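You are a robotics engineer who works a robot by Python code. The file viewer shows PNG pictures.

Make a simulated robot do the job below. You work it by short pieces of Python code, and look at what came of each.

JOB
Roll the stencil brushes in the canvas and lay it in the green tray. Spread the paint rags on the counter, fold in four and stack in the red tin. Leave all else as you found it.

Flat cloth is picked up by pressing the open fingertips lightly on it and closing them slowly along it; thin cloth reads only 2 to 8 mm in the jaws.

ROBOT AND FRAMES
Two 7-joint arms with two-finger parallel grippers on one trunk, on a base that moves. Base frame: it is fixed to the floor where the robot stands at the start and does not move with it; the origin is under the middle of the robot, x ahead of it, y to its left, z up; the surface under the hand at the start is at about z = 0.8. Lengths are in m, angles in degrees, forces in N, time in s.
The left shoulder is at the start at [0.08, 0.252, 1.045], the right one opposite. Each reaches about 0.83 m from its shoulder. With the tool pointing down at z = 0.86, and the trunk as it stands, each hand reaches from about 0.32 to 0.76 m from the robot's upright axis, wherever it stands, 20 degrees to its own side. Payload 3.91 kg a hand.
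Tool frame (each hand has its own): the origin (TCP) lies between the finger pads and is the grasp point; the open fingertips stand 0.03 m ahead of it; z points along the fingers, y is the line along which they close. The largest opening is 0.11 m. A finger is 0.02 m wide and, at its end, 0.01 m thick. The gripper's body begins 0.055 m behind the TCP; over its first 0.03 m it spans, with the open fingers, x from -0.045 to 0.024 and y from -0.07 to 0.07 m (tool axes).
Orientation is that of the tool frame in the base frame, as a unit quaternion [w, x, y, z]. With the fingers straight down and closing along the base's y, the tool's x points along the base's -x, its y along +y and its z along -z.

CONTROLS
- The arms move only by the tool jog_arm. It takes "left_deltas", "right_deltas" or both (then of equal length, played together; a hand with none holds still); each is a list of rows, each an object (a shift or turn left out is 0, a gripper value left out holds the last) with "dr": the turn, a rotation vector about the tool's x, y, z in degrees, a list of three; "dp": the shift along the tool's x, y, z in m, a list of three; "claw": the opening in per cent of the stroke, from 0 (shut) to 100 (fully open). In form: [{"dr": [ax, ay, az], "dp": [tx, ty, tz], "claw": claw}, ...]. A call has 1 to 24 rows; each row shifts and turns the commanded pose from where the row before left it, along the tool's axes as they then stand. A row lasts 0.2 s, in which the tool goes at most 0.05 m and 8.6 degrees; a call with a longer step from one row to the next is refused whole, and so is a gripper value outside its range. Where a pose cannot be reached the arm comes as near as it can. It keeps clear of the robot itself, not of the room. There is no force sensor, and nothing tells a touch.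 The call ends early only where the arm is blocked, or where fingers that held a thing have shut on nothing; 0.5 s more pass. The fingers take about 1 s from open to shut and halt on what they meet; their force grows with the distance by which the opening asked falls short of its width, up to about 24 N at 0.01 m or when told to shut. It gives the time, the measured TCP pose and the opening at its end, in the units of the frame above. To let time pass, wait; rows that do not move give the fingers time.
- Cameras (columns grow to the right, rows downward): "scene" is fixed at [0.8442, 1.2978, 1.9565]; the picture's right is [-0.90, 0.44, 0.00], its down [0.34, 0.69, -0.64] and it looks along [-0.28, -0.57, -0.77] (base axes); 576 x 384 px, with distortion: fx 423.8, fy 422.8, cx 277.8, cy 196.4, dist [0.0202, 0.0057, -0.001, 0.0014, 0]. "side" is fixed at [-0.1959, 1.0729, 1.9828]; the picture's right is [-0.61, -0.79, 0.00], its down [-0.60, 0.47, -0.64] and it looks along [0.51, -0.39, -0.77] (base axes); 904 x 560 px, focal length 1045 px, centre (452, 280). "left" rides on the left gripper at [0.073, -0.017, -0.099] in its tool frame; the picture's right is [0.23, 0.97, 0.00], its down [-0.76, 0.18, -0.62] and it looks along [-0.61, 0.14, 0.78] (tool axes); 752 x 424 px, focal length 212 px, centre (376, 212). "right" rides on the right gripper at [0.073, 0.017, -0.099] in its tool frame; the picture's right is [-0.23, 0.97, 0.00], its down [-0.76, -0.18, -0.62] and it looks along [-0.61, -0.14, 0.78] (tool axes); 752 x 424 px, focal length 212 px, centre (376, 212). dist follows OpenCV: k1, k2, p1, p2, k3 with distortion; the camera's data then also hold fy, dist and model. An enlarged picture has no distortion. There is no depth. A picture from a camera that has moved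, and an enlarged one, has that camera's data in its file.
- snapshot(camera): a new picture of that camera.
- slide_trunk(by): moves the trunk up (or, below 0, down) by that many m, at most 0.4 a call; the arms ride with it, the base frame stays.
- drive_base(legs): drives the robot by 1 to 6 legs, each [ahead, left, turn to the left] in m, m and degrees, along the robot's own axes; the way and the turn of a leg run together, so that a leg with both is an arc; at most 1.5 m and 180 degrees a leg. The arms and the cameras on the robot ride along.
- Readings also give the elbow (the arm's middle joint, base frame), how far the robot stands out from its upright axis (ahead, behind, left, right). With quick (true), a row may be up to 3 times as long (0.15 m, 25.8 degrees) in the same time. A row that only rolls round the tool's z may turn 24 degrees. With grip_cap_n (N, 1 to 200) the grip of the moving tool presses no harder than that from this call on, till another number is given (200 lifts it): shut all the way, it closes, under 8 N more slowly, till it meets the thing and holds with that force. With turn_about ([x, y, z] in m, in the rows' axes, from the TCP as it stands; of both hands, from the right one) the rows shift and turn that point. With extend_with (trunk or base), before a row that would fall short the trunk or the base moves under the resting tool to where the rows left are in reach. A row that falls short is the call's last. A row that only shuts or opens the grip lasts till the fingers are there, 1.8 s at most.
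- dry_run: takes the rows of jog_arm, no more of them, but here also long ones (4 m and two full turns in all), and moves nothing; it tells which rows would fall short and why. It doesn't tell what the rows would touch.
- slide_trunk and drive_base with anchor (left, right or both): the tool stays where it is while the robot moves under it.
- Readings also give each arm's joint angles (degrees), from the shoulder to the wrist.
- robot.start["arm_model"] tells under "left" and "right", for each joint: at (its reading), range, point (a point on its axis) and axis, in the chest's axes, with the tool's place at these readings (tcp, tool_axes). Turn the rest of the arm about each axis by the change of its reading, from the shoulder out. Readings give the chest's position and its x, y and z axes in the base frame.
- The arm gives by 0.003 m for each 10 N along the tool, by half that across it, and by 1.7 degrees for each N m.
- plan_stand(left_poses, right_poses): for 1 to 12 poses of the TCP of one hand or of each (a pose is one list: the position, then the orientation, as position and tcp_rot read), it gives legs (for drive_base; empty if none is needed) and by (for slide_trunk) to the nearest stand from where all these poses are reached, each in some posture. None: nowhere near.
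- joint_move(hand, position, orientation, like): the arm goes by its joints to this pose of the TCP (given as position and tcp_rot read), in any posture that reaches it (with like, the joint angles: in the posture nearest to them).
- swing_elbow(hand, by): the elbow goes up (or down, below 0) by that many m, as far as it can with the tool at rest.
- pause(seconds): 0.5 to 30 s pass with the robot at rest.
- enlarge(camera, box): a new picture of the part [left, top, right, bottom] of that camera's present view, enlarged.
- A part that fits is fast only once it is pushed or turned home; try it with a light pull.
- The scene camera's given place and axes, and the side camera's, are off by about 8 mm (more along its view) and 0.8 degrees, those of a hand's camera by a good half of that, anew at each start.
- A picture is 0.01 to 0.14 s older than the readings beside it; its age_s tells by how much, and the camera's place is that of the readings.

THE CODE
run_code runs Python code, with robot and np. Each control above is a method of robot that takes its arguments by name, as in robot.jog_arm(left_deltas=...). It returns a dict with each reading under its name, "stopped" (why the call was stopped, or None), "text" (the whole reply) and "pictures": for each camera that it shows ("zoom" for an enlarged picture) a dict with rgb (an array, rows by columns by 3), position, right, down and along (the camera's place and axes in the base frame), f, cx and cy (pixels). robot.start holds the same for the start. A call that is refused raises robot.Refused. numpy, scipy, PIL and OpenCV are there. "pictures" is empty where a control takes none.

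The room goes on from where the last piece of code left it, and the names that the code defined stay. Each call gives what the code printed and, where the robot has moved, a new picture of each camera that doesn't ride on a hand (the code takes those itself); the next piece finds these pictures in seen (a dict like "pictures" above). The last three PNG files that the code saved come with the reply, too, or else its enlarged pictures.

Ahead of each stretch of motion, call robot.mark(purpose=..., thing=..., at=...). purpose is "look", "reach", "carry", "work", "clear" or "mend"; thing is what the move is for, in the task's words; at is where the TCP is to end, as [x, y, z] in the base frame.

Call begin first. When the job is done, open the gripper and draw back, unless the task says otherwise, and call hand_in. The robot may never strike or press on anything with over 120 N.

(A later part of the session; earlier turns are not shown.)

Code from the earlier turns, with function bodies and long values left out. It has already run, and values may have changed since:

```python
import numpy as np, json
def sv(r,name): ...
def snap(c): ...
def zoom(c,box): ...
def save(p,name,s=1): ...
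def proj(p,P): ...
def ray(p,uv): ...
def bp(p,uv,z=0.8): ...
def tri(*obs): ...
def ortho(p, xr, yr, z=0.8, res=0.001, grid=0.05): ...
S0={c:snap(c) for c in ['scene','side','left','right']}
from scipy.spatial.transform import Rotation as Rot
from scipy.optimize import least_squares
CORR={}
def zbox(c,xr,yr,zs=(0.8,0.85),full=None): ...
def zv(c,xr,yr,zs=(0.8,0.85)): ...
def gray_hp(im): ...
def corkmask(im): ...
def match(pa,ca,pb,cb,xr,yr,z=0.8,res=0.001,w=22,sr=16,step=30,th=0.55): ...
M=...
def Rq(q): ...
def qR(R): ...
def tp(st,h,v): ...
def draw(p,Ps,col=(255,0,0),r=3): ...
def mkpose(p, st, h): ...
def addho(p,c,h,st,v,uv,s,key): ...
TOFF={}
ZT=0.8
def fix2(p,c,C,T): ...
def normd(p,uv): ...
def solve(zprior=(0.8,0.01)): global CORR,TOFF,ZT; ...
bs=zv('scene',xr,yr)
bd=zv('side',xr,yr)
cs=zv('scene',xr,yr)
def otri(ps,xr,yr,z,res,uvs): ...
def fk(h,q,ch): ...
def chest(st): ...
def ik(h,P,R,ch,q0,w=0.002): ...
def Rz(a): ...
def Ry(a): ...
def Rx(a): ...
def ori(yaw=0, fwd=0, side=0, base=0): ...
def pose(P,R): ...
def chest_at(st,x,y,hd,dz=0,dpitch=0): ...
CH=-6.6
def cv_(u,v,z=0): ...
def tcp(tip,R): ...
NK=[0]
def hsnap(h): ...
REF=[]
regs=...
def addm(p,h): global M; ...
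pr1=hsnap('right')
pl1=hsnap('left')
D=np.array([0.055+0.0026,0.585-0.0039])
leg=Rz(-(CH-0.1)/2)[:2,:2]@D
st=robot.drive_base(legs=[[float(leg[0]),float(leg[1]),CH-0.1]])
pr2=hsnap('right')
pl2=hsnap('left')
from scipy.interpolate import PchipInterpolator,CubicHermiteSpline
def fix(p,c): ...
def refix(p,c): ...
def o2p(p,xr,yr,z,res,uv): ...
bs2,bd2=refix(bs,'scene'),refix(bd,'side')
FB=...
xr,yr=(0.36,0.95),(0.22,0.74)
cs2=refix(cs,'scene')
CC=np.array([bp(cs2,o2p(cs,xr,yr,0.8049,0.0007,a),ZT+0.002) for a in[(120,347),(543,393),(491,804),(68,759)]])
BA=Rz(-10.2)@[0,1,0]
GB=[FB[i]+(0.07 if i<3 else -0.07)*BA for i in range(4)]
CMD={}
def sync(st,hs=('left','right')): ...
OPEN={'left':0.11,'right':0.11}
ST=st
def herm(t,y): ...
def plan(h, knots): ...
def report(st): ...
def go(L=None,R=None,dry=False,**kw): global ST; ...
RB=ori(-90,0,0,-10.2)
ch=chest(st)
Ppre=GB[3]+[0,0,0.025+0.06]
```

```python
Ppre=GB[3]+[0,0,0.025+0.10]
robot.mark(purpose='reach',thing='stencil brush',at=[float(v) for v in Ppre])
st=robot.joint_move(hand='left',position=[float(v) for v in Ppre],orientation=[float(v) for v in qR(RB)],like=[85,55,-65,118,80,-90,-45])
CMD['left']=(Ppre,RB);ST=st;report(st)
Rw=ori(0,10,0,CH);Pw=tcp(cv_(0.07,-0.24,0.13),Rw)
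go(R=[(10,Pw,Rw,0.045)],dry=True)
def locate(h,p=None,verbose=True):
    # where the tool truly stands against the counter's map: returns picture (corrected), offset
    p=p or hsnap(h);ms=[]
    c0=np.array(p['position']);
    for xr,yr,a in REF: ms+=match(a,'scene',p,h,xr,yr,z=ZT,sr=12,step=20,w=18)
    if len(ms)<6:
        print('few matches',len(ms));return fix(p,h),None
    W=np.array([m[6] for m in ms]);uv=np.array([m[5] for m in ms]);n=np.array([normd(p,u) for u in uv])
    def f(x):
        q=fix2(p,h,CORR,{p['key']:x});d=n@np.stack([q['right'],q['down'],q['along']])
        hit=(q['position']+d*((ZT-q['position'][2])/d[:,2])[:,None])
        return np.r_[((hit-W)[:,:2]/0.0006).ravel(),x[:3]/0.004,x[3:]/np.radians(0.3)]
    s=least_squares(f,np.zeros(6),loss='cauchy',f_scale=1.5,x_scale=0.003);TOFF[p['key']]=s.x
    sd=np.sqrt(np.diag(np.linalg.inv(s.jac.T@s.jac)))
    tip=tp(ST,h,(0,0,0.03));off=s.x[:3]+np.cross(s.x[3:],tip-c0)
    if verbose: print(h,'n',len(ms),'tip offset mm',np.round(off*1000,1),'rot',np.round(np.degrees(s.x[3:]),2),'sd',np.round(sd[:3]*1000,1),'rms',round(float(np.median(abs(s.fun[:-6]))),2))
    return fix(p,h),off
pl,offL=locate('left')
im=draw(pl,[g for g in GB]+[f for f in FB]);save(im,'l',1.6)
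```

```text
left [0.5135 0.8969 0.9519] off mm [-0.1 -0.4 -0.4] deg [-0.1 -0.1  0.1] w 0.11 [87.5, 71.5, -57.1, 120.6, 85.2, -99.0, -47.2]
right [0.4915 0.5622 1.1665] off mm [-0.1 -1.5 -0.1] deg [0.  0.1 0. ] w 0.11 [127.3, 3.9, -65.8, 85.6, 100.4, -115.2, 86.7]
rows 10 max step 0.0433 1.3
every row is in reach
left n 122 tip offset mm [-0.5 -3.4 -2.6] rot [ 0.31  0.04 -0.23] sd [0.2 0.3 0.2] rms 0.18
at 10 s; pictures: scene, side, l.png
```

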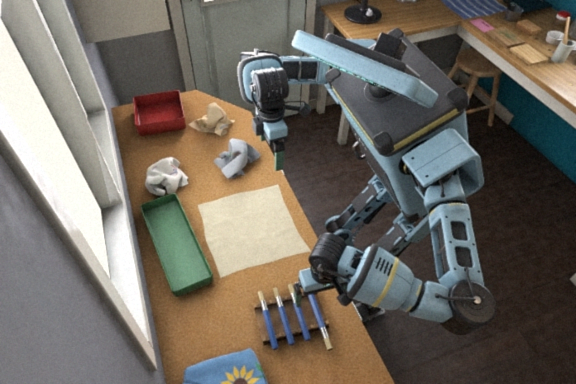

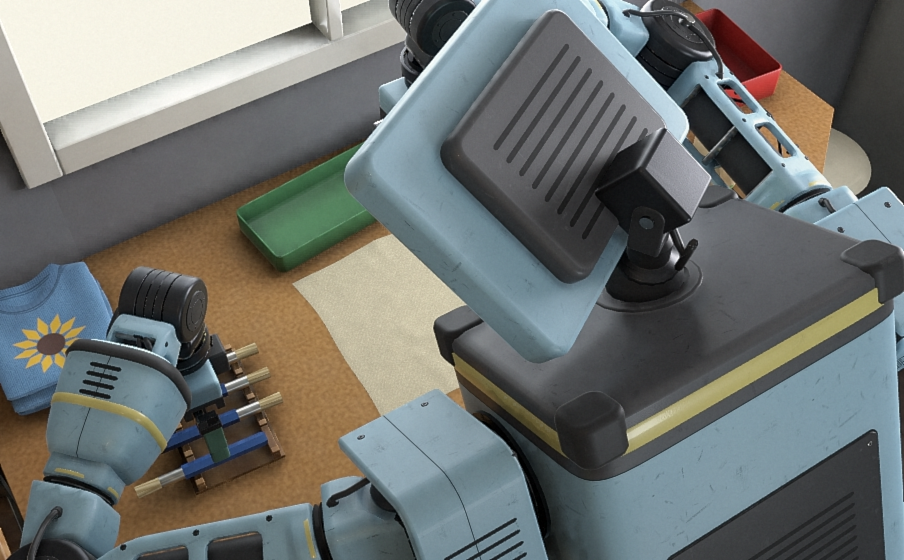

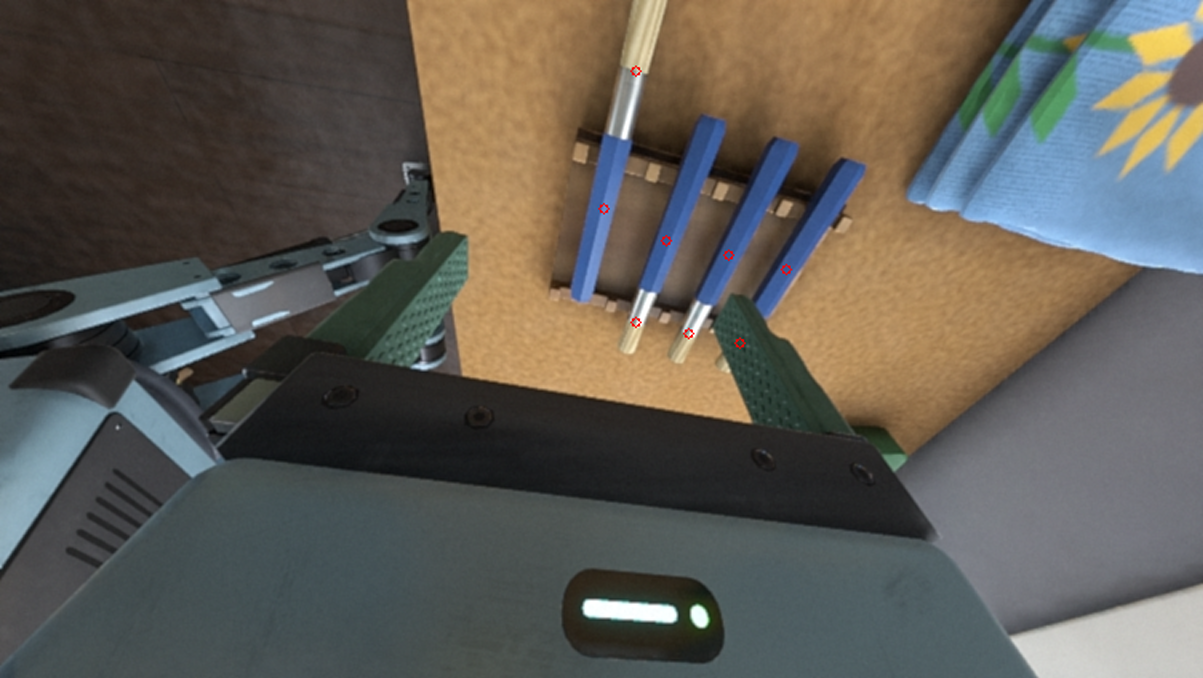

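```python
def mk(p,t,at): robot.mark(purpose=p,thing=t,at=[float(v) for v in at])
OFF={'left':offL.copy(),'right':np.array([-0.003,-0.003,0.0036])}
Pg=GB[3]+[0,0,0.025]-OFF['left']
mk('reach','stencil brush',Pg)
go(L=[(5,Pg+[0,0,0.035],RB,0.036),(4,Pg,RB,None),(1,None,None,None),(1,None,None,0.0)],R=[(10,Pw,Rw,0.045)])
pl,_=locate('left');pr,o=locate('right');OFF['right']=o
save(np.vstack([pl['rgb'],pr['rgb']]),'hands',1.4)
```

```text
left [0.5143 0.9001 0.8554] off mm [ 0.2 -0.6  0.6] deg [-0.1  0.2  0.1] w 0.0167 [77.2, 70.6, -62.6, 117.3, 75.1, -87.0, -49.3]
right [0.4411 0.2965 0.9622] off mm [ 0.3 -1.6 -0.2] deg [-0.2  0.1 -0.1] w 0.0449 [116.8, 59.8, -89.6, 131.1, 81.5, -87.5, 71.3]
left n 69 tip offset mm [-1.8 -2.9 -2. ] rot [ 0.4  -0.   -0.41] sd [0.2 0.2 0.2] rms 0.15
right n 122 tip offset mm [-1.4 -0.1  4.7] rot [-0.08 -0.   -0.07] sd [0.1 0.2 0.1] rms 0.17
at 13 s; pictures: scene, side, hands.png
```

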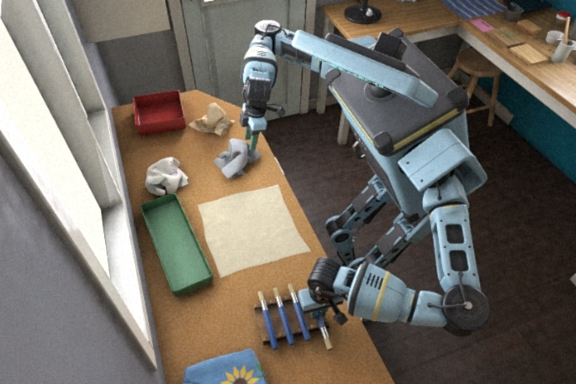

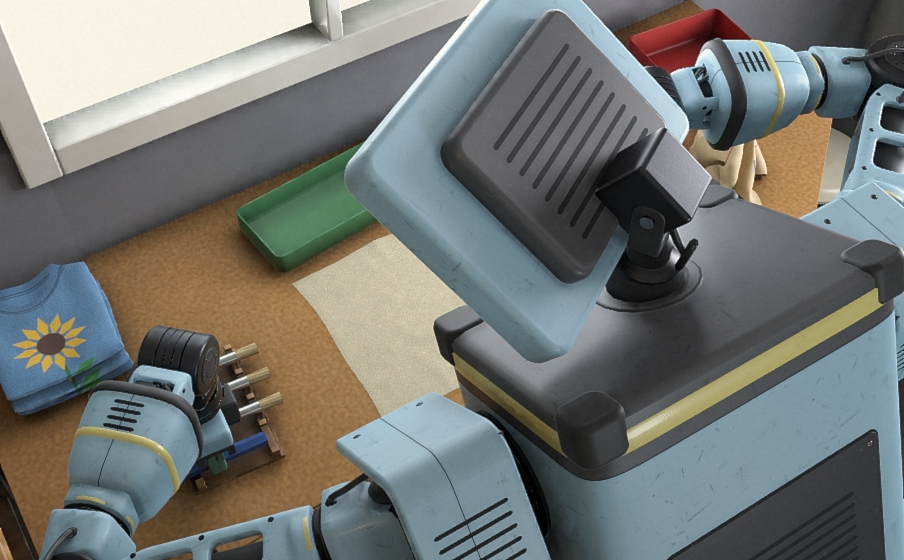

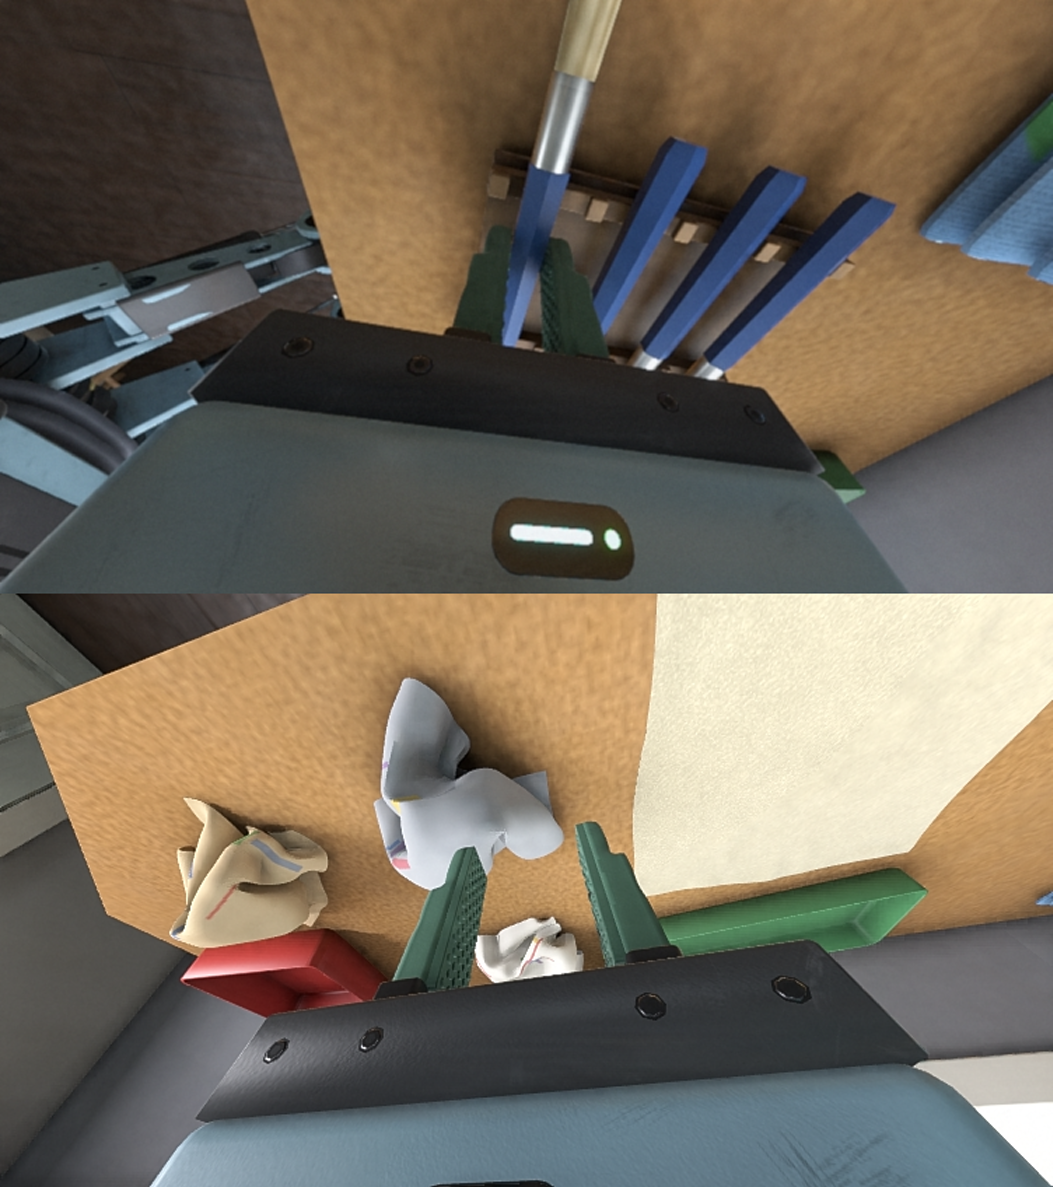

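```python
C0=np.array([0.405,0.547,ZT])
RC=ori(-90,0,0,CH)
OFF['left']=np.array([-0.0018,-0.0029,-0.002])
Pp=cv_(0.108,-0.015,0.003+0.009+0.025+0.001)-OFF['left']
P0=CMD['left'][0]
mk('carry','stencil brush',Pp)
k=[(3,P0+[0,0,0.035],RB,None),(3,P0+[0,-0.07,0.06],RB,None),(6,Pp+[0,0.05,0.055],RC,None),(3,Pp+[0,0,0.022],RC,None),(3,Pp,RC,None)]
go(L=k,dry=True);go(L=k)
pl,o=locate('left');pr=fix(hsnap('right'),'right')
save(np.vstack([pl['rgb'],pr['rgb']]),'hands',1.4)
```

```text
rows 18 max step 0.0512 0.9
every row is in reach
Traceback (most recent call last):
  File "code16", line 8, in <module>
    go(L=k,dry=True);go(L=k)
                     ~~^^^^^
  File "code13", line 61, in go
    st=robot.jog_arm(**a,**kw);ST=st
Refused: row 9 steps farther than a row can; nothing moved
at 13 s; pictures: scene, side
```

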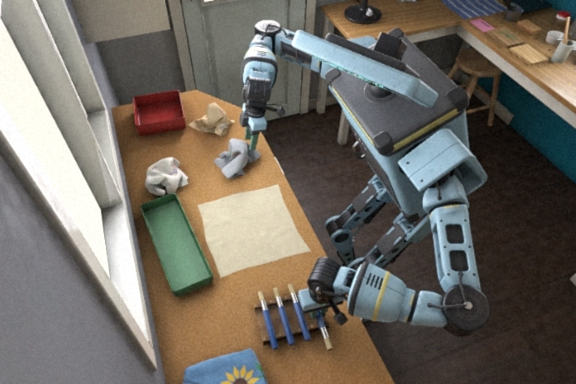

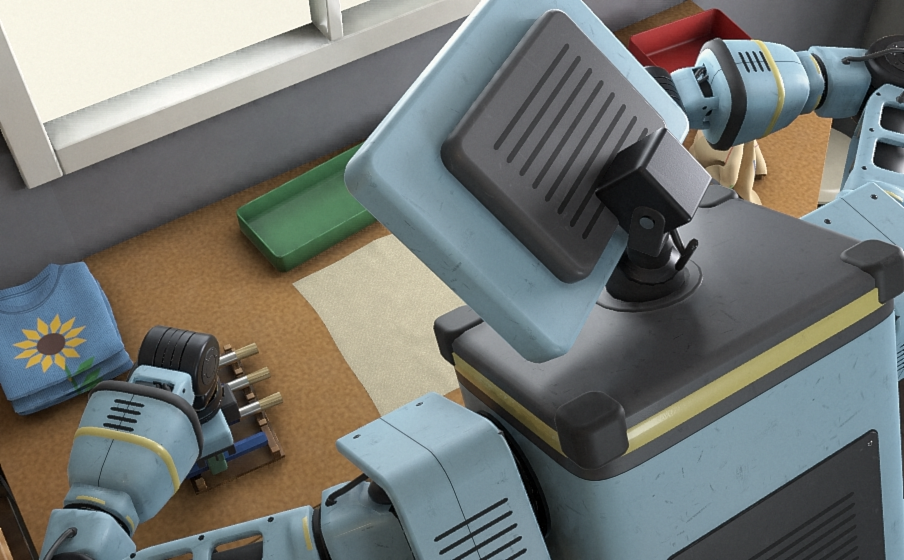

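```python
k=[(3,P0+[0,0,0.035],RB,None),(3,P0+[0,-0.07,0.06],RB,None),(7,Pp+[0,0.05,0.055],RC,None),(3,Pp+[0,0,0.022],RC,None),(3,Pp,RC,None)]
go(L=k)
pl,o=locate('left');pr=fix(hsnap('right'),'right')
save(np.vstack([pl['rgb'],pr['rgb']]),'hands',1.4)
```

```text
left [0.5124 0.5223 0.8409] off mm [ 0.  -0.3 -0.3] deg [-0.2  0.  -0.2] w 0.0167 [90.8, 10.3, -78.2, 91.9, 65.2, -96.9, -12.6]
right [0.4412 0.2966 0.9622] off mm [ 0.4 -1.5 -0.2] deg [-0.2  0.1 -0.1] w 0.0449 [117.0, 59.8, -89.5, 131.2, 81.6, -87.6, 71.3]
few matches 0
at 17 s; pictures: scene, side, hands.png
```

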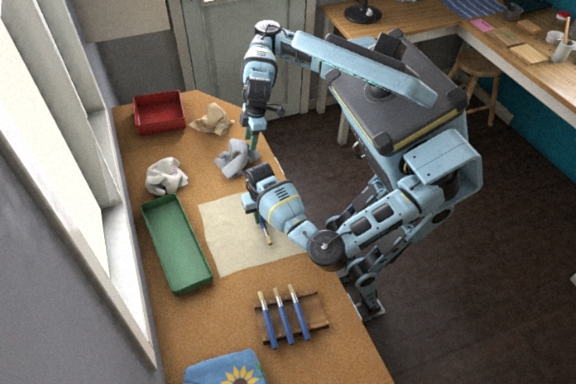

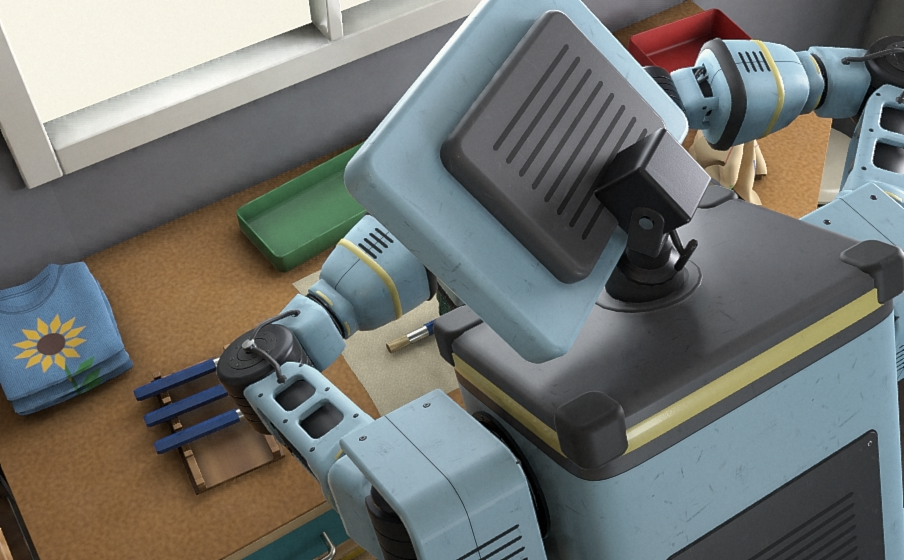

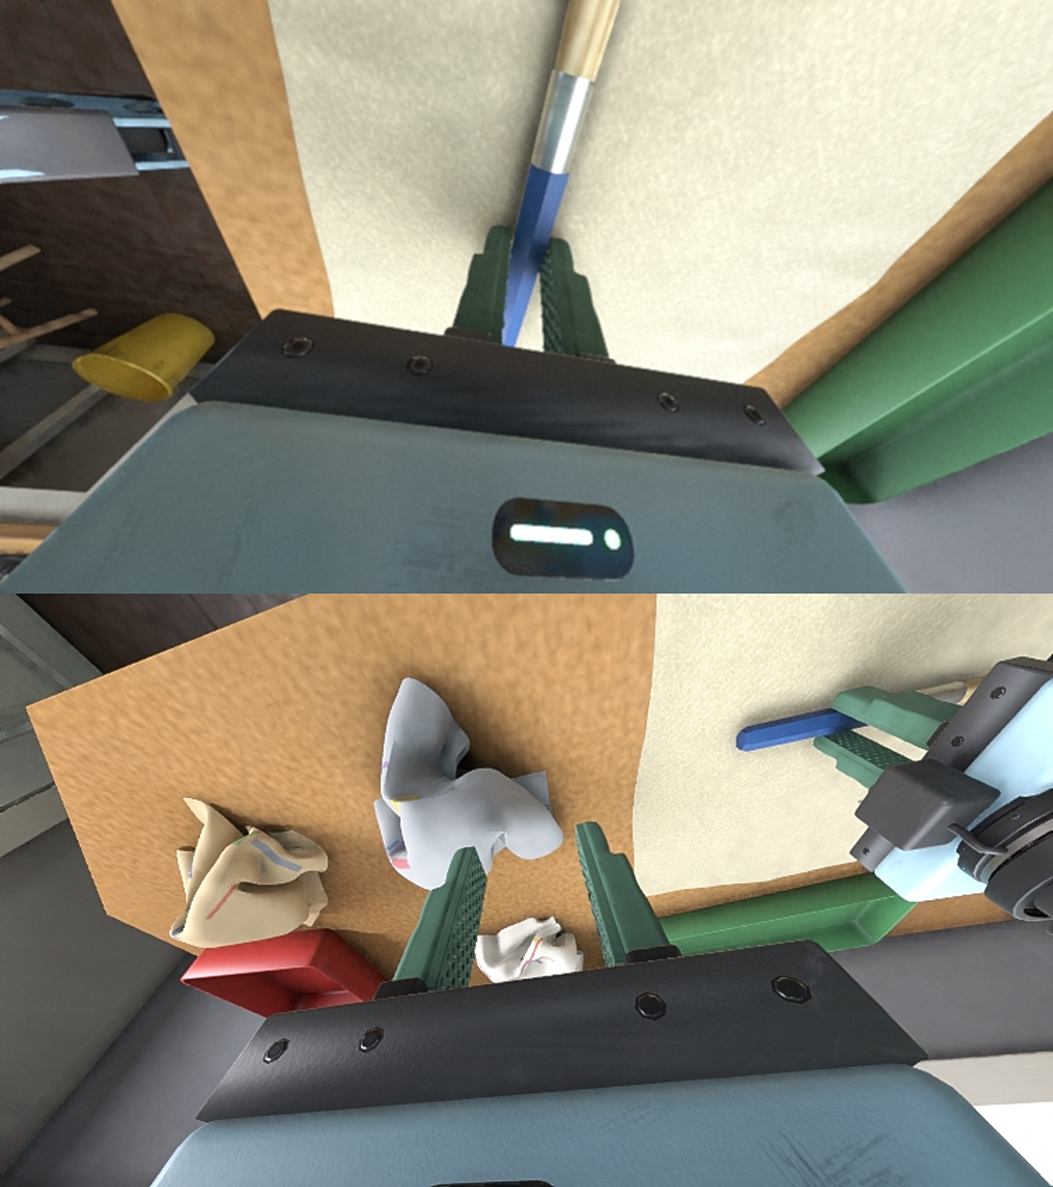

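```python
def fit(h,k,vm=0.047,am=8.2):
    k=[list(a) for a in k]
    for it in range(60):
        rows,_,_,_=plan(h,k)
        sc=[max(np.linalg.norm(r['dp'])/vm,np.linalg.norm(r['dr'])/am) for r in rows]
        j=int(np.argmax(sc))
        if sc[j]<=1: break
        k[int(np.searchsorted(np.cumsum([a[0] for a in k]),j+1))][0]+=1
    return [tuple(a) for a in k]
def fetch(i):
    P0=CMD['left'][0];Pg=GB[i]+[0,0,0.025]-np.array([-0.0018,-0.0029,-0.002])
    mk('reach','stencil brush',Pg)
    k=[(3,P0+[0,0,0.04],RC,None),(2,P0+[0,0.06,0.065],RC,0.036),(6,Pg+[0,-0.05,0.06],RB,None),(3,Pg+[0,0,0.028],RB,None),(3,Pg,RB,None),(1,None,None,None),(1,None,None,0.0)]
    go(L=fit('left',k))
def release(h,w,thing):
    mk('clear',thing,CMD[h][0]); rows=[{'claw':w/0.11*100}]
    st=robot.jog_arm(**{h+'_deltas':rows});OPEN[h]=w;report(st)
release('left',0.03,'stencil brush')
fetch(2)
pl,o=locate('left');pr=fix(zoom('right',[480,20,740,170]),'right')
save(pl,'l',1.3);save(pr,'r',1.3)
```

```text
left [0.5124 0.5222 0.841 ] off mm [ 0.  -0.4 -0.2] deg [-0.2  0.  -0.2] w 0.0297 [90.8, 10.3, -78.2, 91.9, 65.2, -96.9, -12.6]
right [0.4412 0.2966 0.9622] off mm [ 0.4 -1.5 -0.2] deg [-0.2  0.1 -0.1] w 0.0449 [117.0, 59.8, -89.5, 131.2, 81.6, -87.6, 71.3]
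left [0.5593 0.8815 0.8543] off mm [ 0.4 -0.2  0. ] deg [ 0.   0.  -0.1] w 0.0167 [87.5, 63.8, -71.5, 108.2, 76.0, -86.7, -50.7]
right [0.4412 0.2966 0.9622] off mm [ 0.4 -1.5 -0.2] deg [-0.2  0.1 -0.1] w 0.0449 [116.8, 59.8, -89.6, 131.1, 81.5, -87.5, 71.3]
left n 72 tip offset mm [-1.8 -2.3 -2.4] rot [ 0.41 -0.01 -0.39] sd [0.3 0.2 0.2] rms 0.19
at 22 s; pictures: scene, side, l.png, r.png
```

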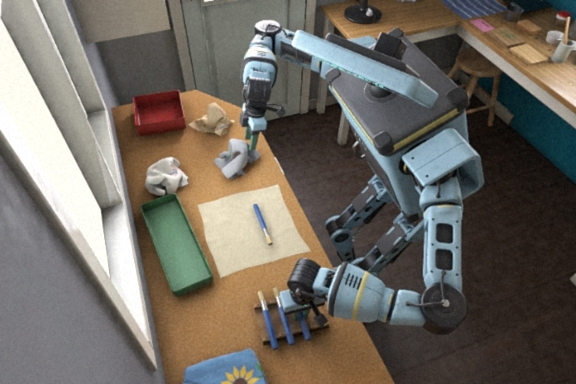

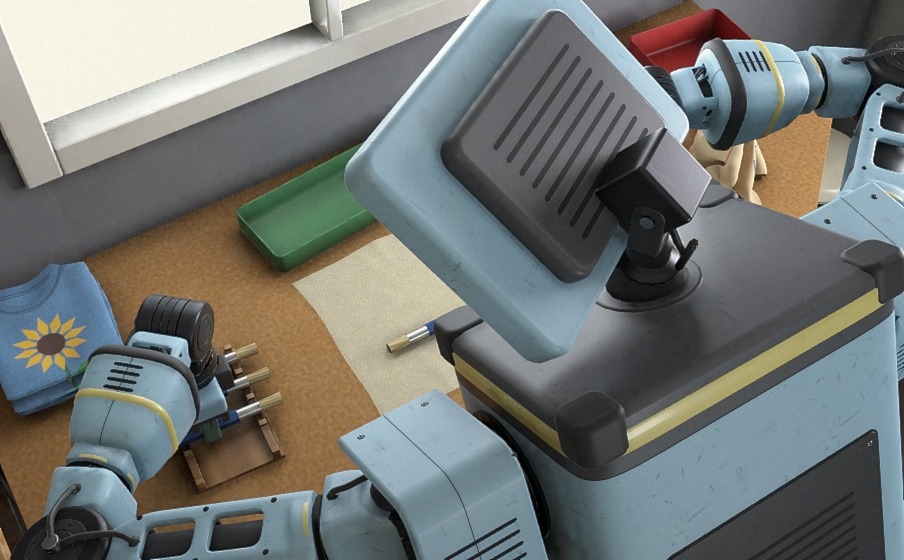

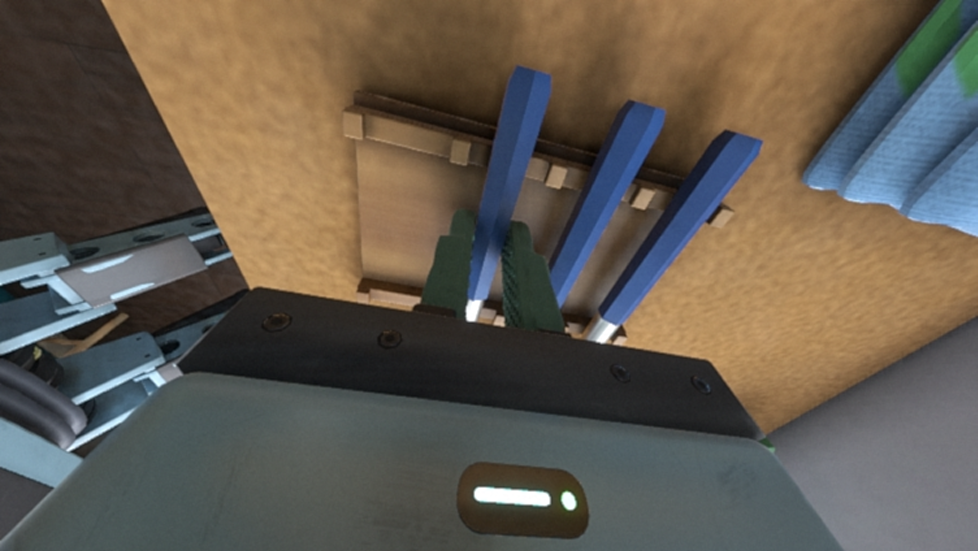

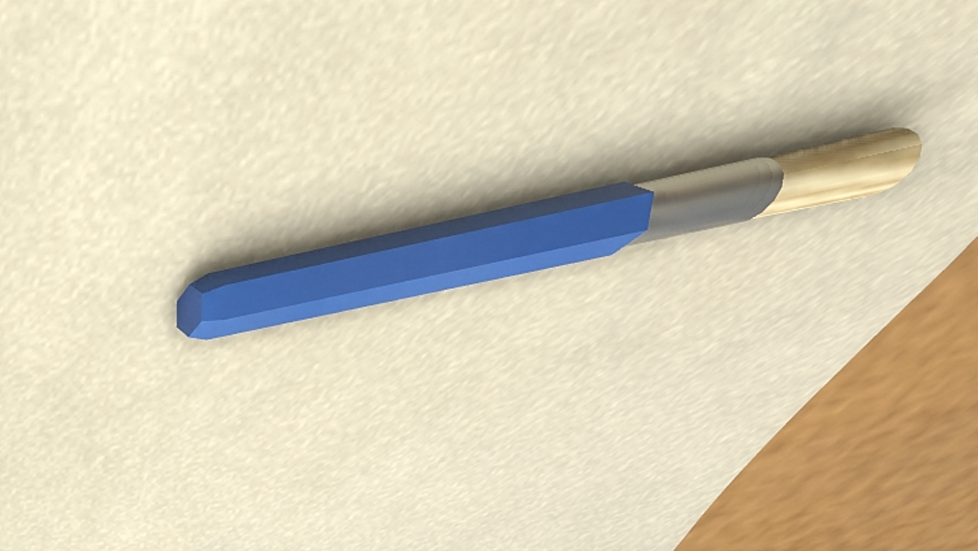

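```python
def tofr(p,O,ang):
    q={k:v for k,v in p.items() if k!='raw'};Rr=Rz(-ang)
    q['position']=Rr@(np.array(p['position'])-[O[0],O[1],0])
    for k in('right','down','along'): q[k]=Rr@np.array(p[k])
    return q
def cano(p,z,res=0.0006,ur=(-0.02,0.32),vr=(-0.18,0.18),grid=0.02): return ortho(tofr(p,C0,CH),ur,vr,ZT+z,res,grid)
def czoom(): return zv('scene',(0.38,0.73),(0.35,0.71))
sc=czoom();prr,_=locate('right',verbose=False)
save(np.hstack([cano(sc,0.011),cano(prr,0.011)]),'c')
```

```text
at 22 s; pictures: c.png
```

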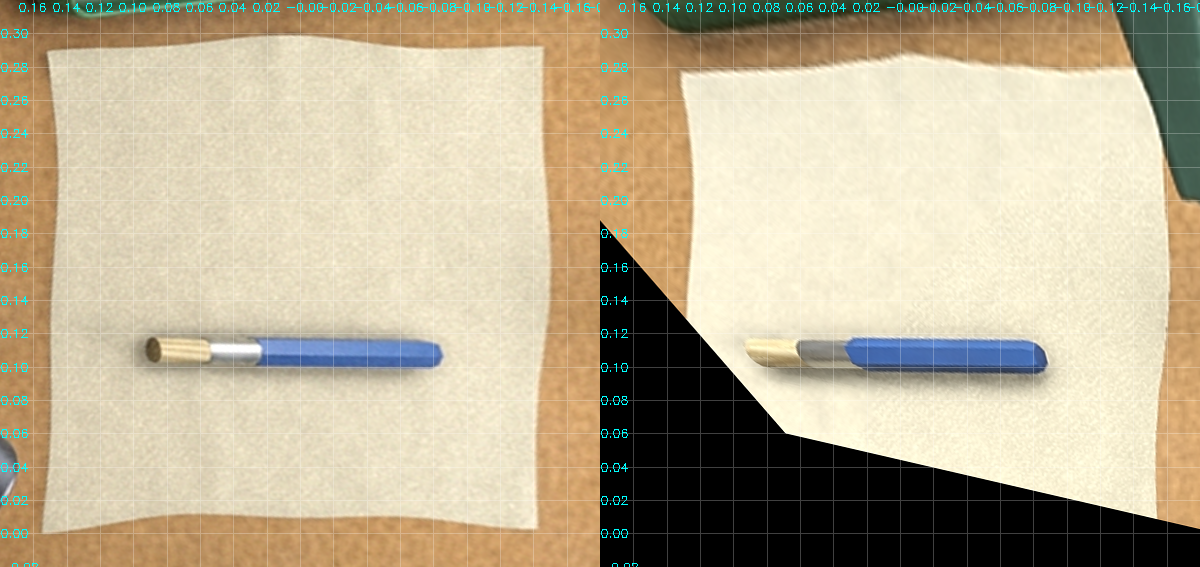

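```python
def carry(u,v,zc):
    P0=CMD['left'][0];Pp=cv_(u,v,zc+0.025)-OFF['left']
    mk('carry','stencil brush',Pp)
    k=[(3,P0+[0,0,0.035],RB,None),(3,P0+[0,-0.07,0.06],RB,None),(6,Pp+[0,0.05,0.045],RC,None),(3,Pp+[0,0,0.018],RC,None),(3,Pp,RC,None)]
    go(L=fit('left',k))
carry(0.1275,0.015,0.0255)
pl=fix(hsnap('left'),'left');pr=fix(zoom('right',[480,20,740,170]),'right')
save(zoom('left',[276,60,476,220]),'l');save(pr,'r',1.3)
```

```text
left [0.5357 0.5499 0.8532] off mm [ 0.5 -0.2 -0.5] deg [-0.3  0.2 -0. ] w 0.0167 [93.6, 14.6, -78.3, 92.2, 68.5, -95.8, -15.7]
right [0.4412 0.2966 0.9622] off mm [ 0.4 -1.5 -0.2] deg [-0.2  0.1 -0.1] w 0.0449 [117.0, 59.8, -89.5, 131.2, 81.6, -87.6, 71.3]
at 26 s; pictures: scene, side, l.png, r.png
```

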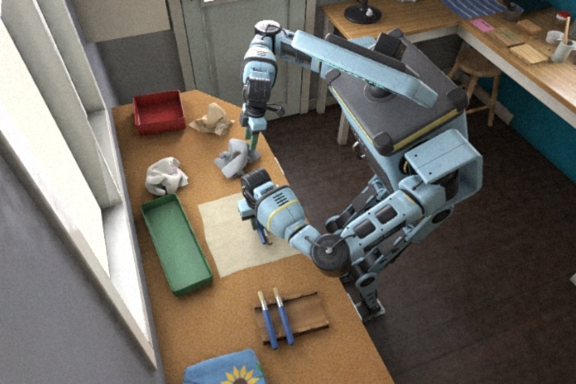

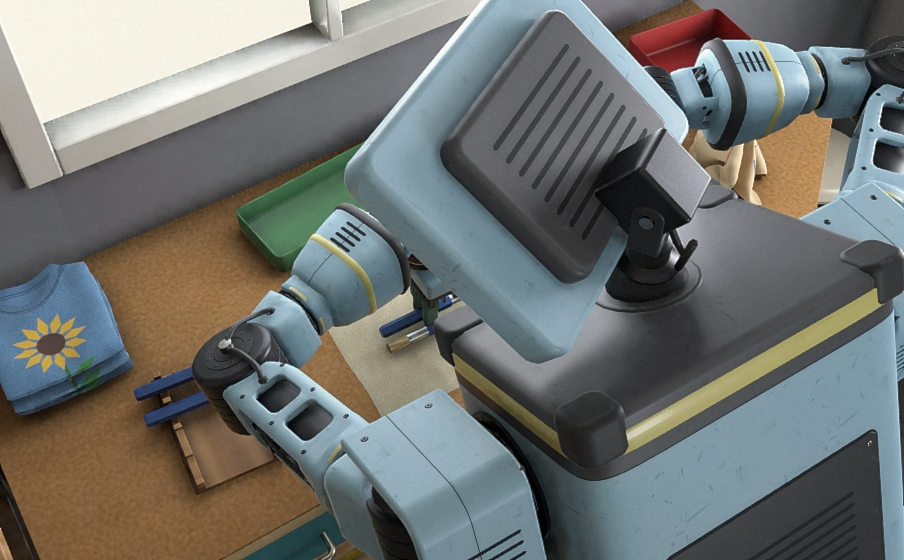

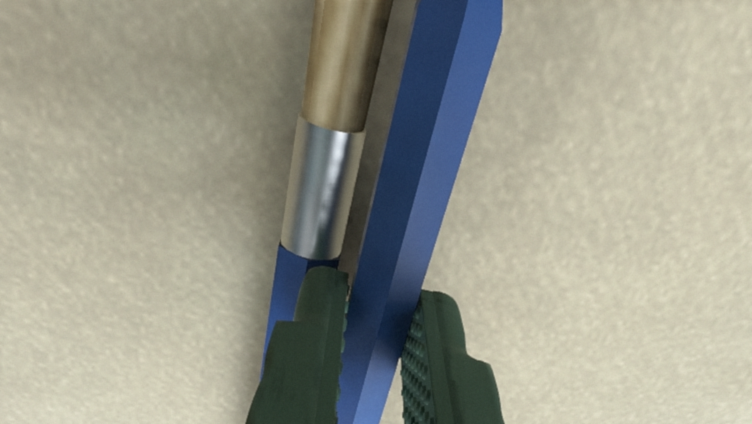

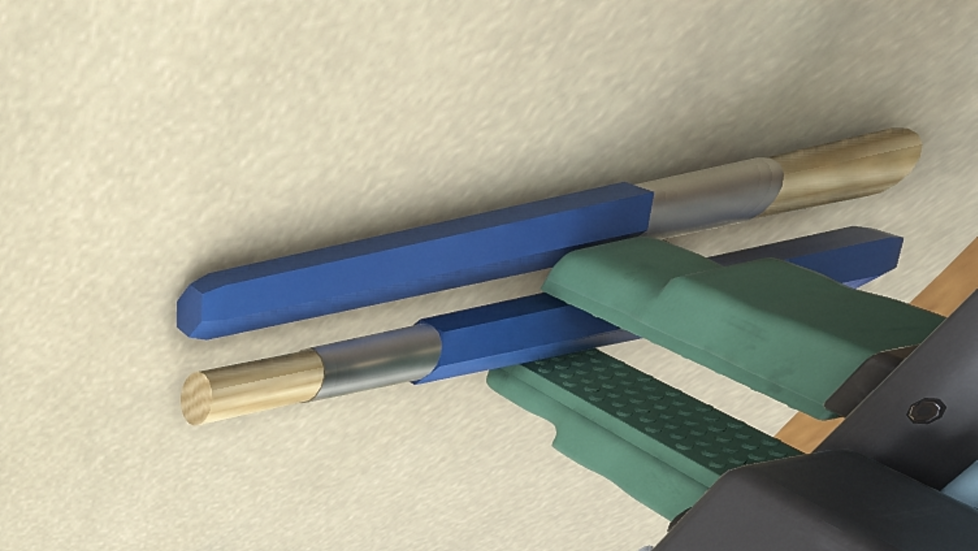

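```python
release('left',0.026,'stencil brush')
fetch(1)
pr=fix(zoom('right',[480,20,740,170]),'right');sc=czoom()
save(pr,'r',1.3);save(cano(sc,0.011,0.0003,(0.06,0.18),(-0.12,0.12)),'c')
```

```text
left [0.5357 0.5498 0.8533] off mm [ 0.5 -0.3 -0.4] deg [ 0.2 -0.  -0. ] w 0.0266 [93.7, 14.4, -78.6, 92.1, 68.3, -96.1, -15.5]
right [0.4412 0.2966 0.9622] off mm [ 0.4 -1.5 -0.2] deg [-0.2  0.1 -0.1] w 0.0449 [117.0, 59.8, -89.5, 131.2, 81.6, -87.6, 71.3]
left [0.6033 0.8727 0.8545] off mm [ 0.2 -0.5  0.2] deg [ 0.1 -0.1  0.1] w 0.0167 [88.9, 57.0, -69.9, 97.9, 75.1, -88.8, -54.8]
right [0.4412 0.2966 0.9622] off mm [ 0.4 -1.5 -0.2] deg [-0.2  0.1 -0.1] w 0.0449 [116.9, 59.8, -89.6, 131.2, 81.6, -87.6, 71.3]
at 31 s; pictures: scene, side, r.png, c.png
```

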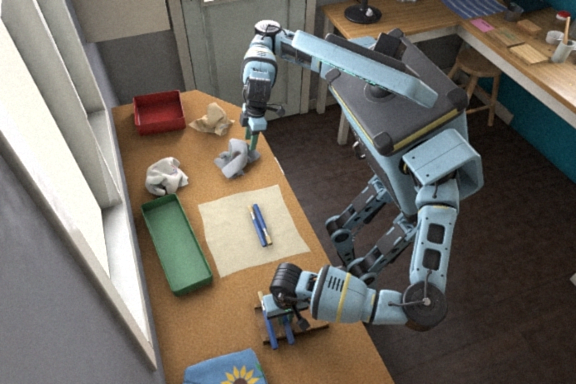

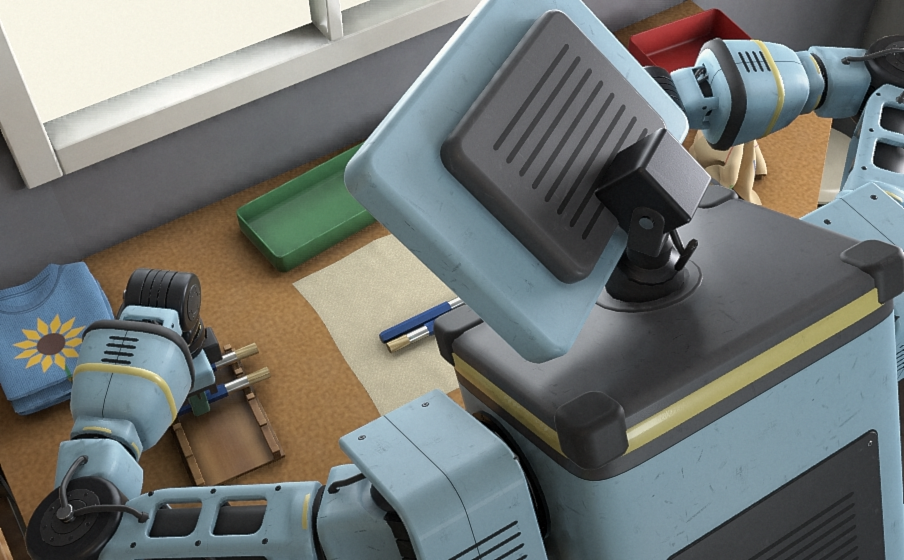

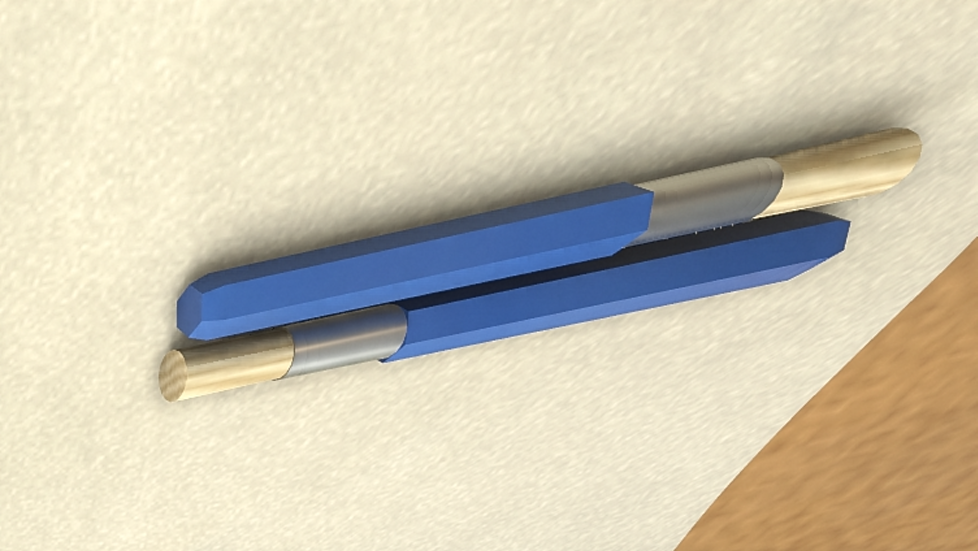

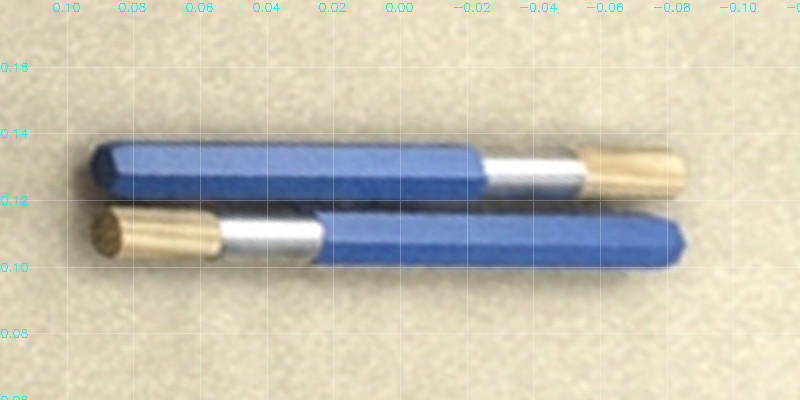

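```python
carry(0.1085,0.015,0.030)
release('left',0.026,'stencil brush')
pr=fix(zoom('right',[480,20,740,170]),'right');save(pr,'r0',1.3)
GB[0][2]+=0.002
fetch(0)
pr=fix(zoom('right',[480,20,740,170]),'right');sc=czoom()
save(pr,'r',1.3);save(cano(sc,0.028,0.0003,(0.06,0.18),(-0.12,0.12)),'c')
```

```text
left [0.5162 0.5515 0.8572] off mm [-0.1 -0.8 -1. ] deg [ 0.   0.3 -0.2] w 0.0167 [92.1, 15.1, -77.6, 96.5, 67.8, -97.9, -12.8]
right [0.4412 0.2966 0.9622] off mm [ 0.4 -1.5 -0.2] deg [-0.2  0.1 -0.1] w 0.0449 [116.8, 59.8, -89.7, 131.1, 81.4, -87.5, 71.3]
left [0.5163 0.5515 0.8572] off mm [-0.  -0.8 -1. ] deg [ 0.   0.2 -0.2] w 0.0266 [92.1, 15.2, -77.6, 96.5, 67.8, -97.9, -12.8]
right [0.4412 0.2966 0.9622] off mm [ 0.4 -1.5 -0.2] deg [-0.2  0.1 -0.1] w 0.0449 [116.8, 59.8, -89.7, 131.1, 81.4, -87.5, 71.3]
left [0.6469 0.8651 0.8552] off mm [-0.2 -0.2 -1.1] deg [0.1 0.1 0.1] w 0.0167 [92.8, 50.5, -71.6, 86.4, 75.4, -89.1, -59.7]
right [0.4412 0.2966 0.9623] off mm [ 0.4 -1.5 -0.1] deg [-0.2  0.1 -0.1] w 0.0449 [117.1, 59.8, -89.5, 131.2, 81.7, -87.7, 71.3]
at 40 s; pictures: scene, side, r0.png, r.png, c.png
```

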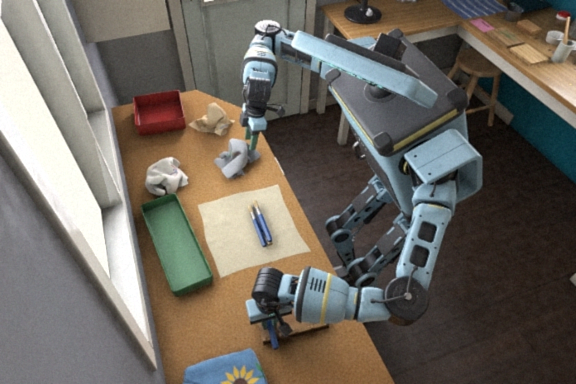

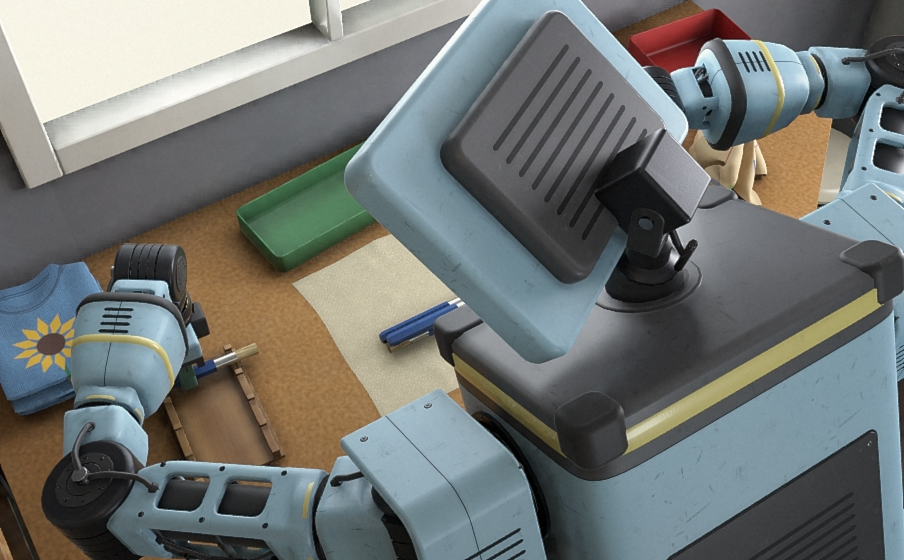

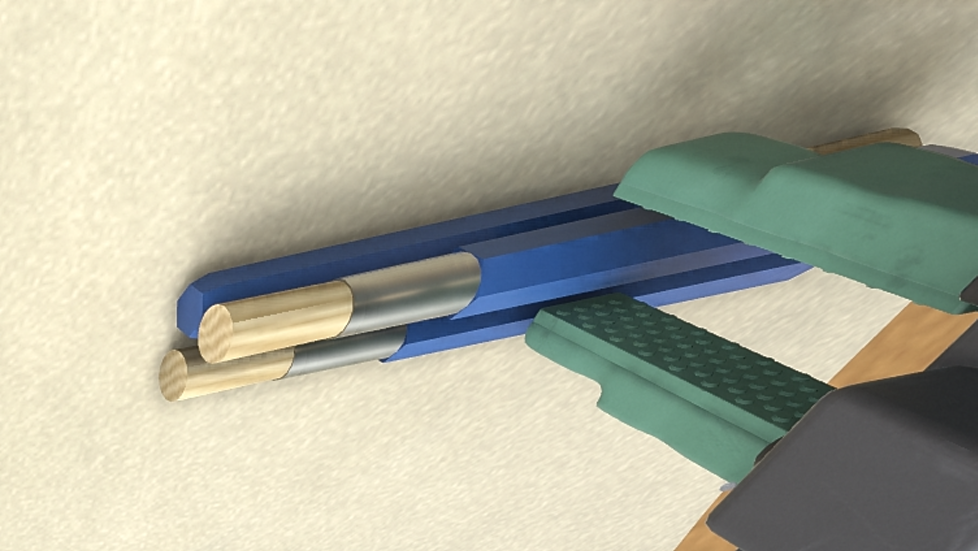

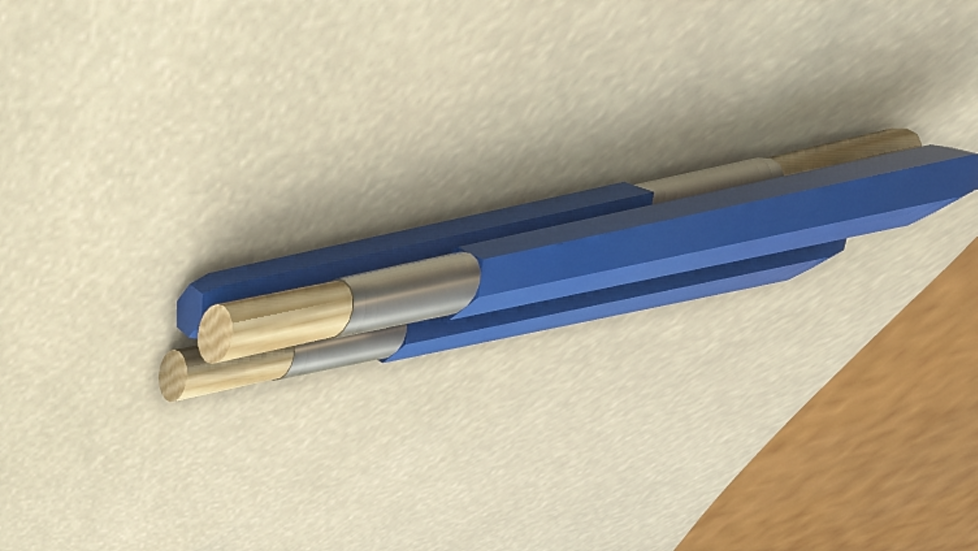

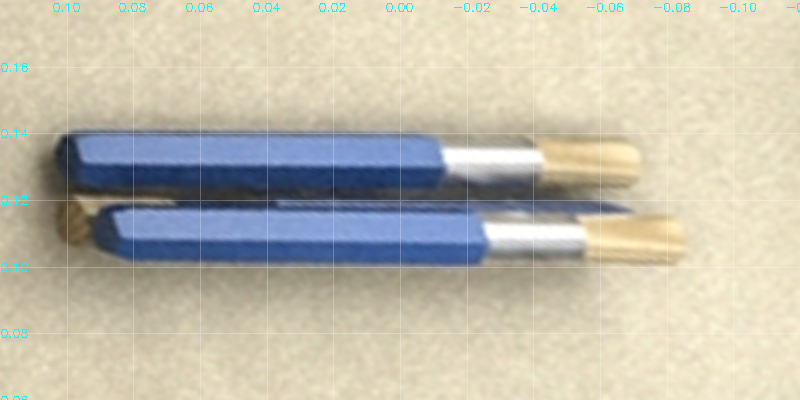

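```python
carry(0.1275,0.015,0.0438)
pr=fix(zoom('right',[480,20,740,170]),'right');save(pr,'r0',1.3)
release('left',0.025,'stencil brush')
pr=fix(zoom('right',[480,20,740,170]),'right');save(pr,'r',1.3)
save(zoom('left',[276,60,476,220]),'l')
```

```text
left [0.5353 0.55   0.8707] off mm [ 0.1 -0.1 -1.3] deg [0.1 0.1 0.1] w 0.0167 [95.2, 14.6, -77.7, 93.1, 70.1, -97.5, -14.6]
right [0.4412 0.2966 0.9622] off mm [ 0.4 -1.5 -0.2] deg [-0.2  0.1 -0.1] w 0.0449 [117.0, 59.8, -89.5, 131.2, 81.6, -87.6, 71.3]
left [0.5353 0.5499 0.8709] off mm [ 0.1 -0.2 -1.1] deg [0.1 0.1 0.1] w 0.0246 [95.2, 14.6, -77.7, 93.1, 70.1, -97.5, -14.6]
right [0.4412 0.2966 0.9622] off mm [ 0.4 -1.5 -0.2] deg [-0.2  0.1 -0.1] w 0.0449 [117.0, 59.8, -89.5, 131.2, 81.6, -87.6, 71.3]
at 44 s; pictures: scene, side, r0.png, r.png, l.png
```

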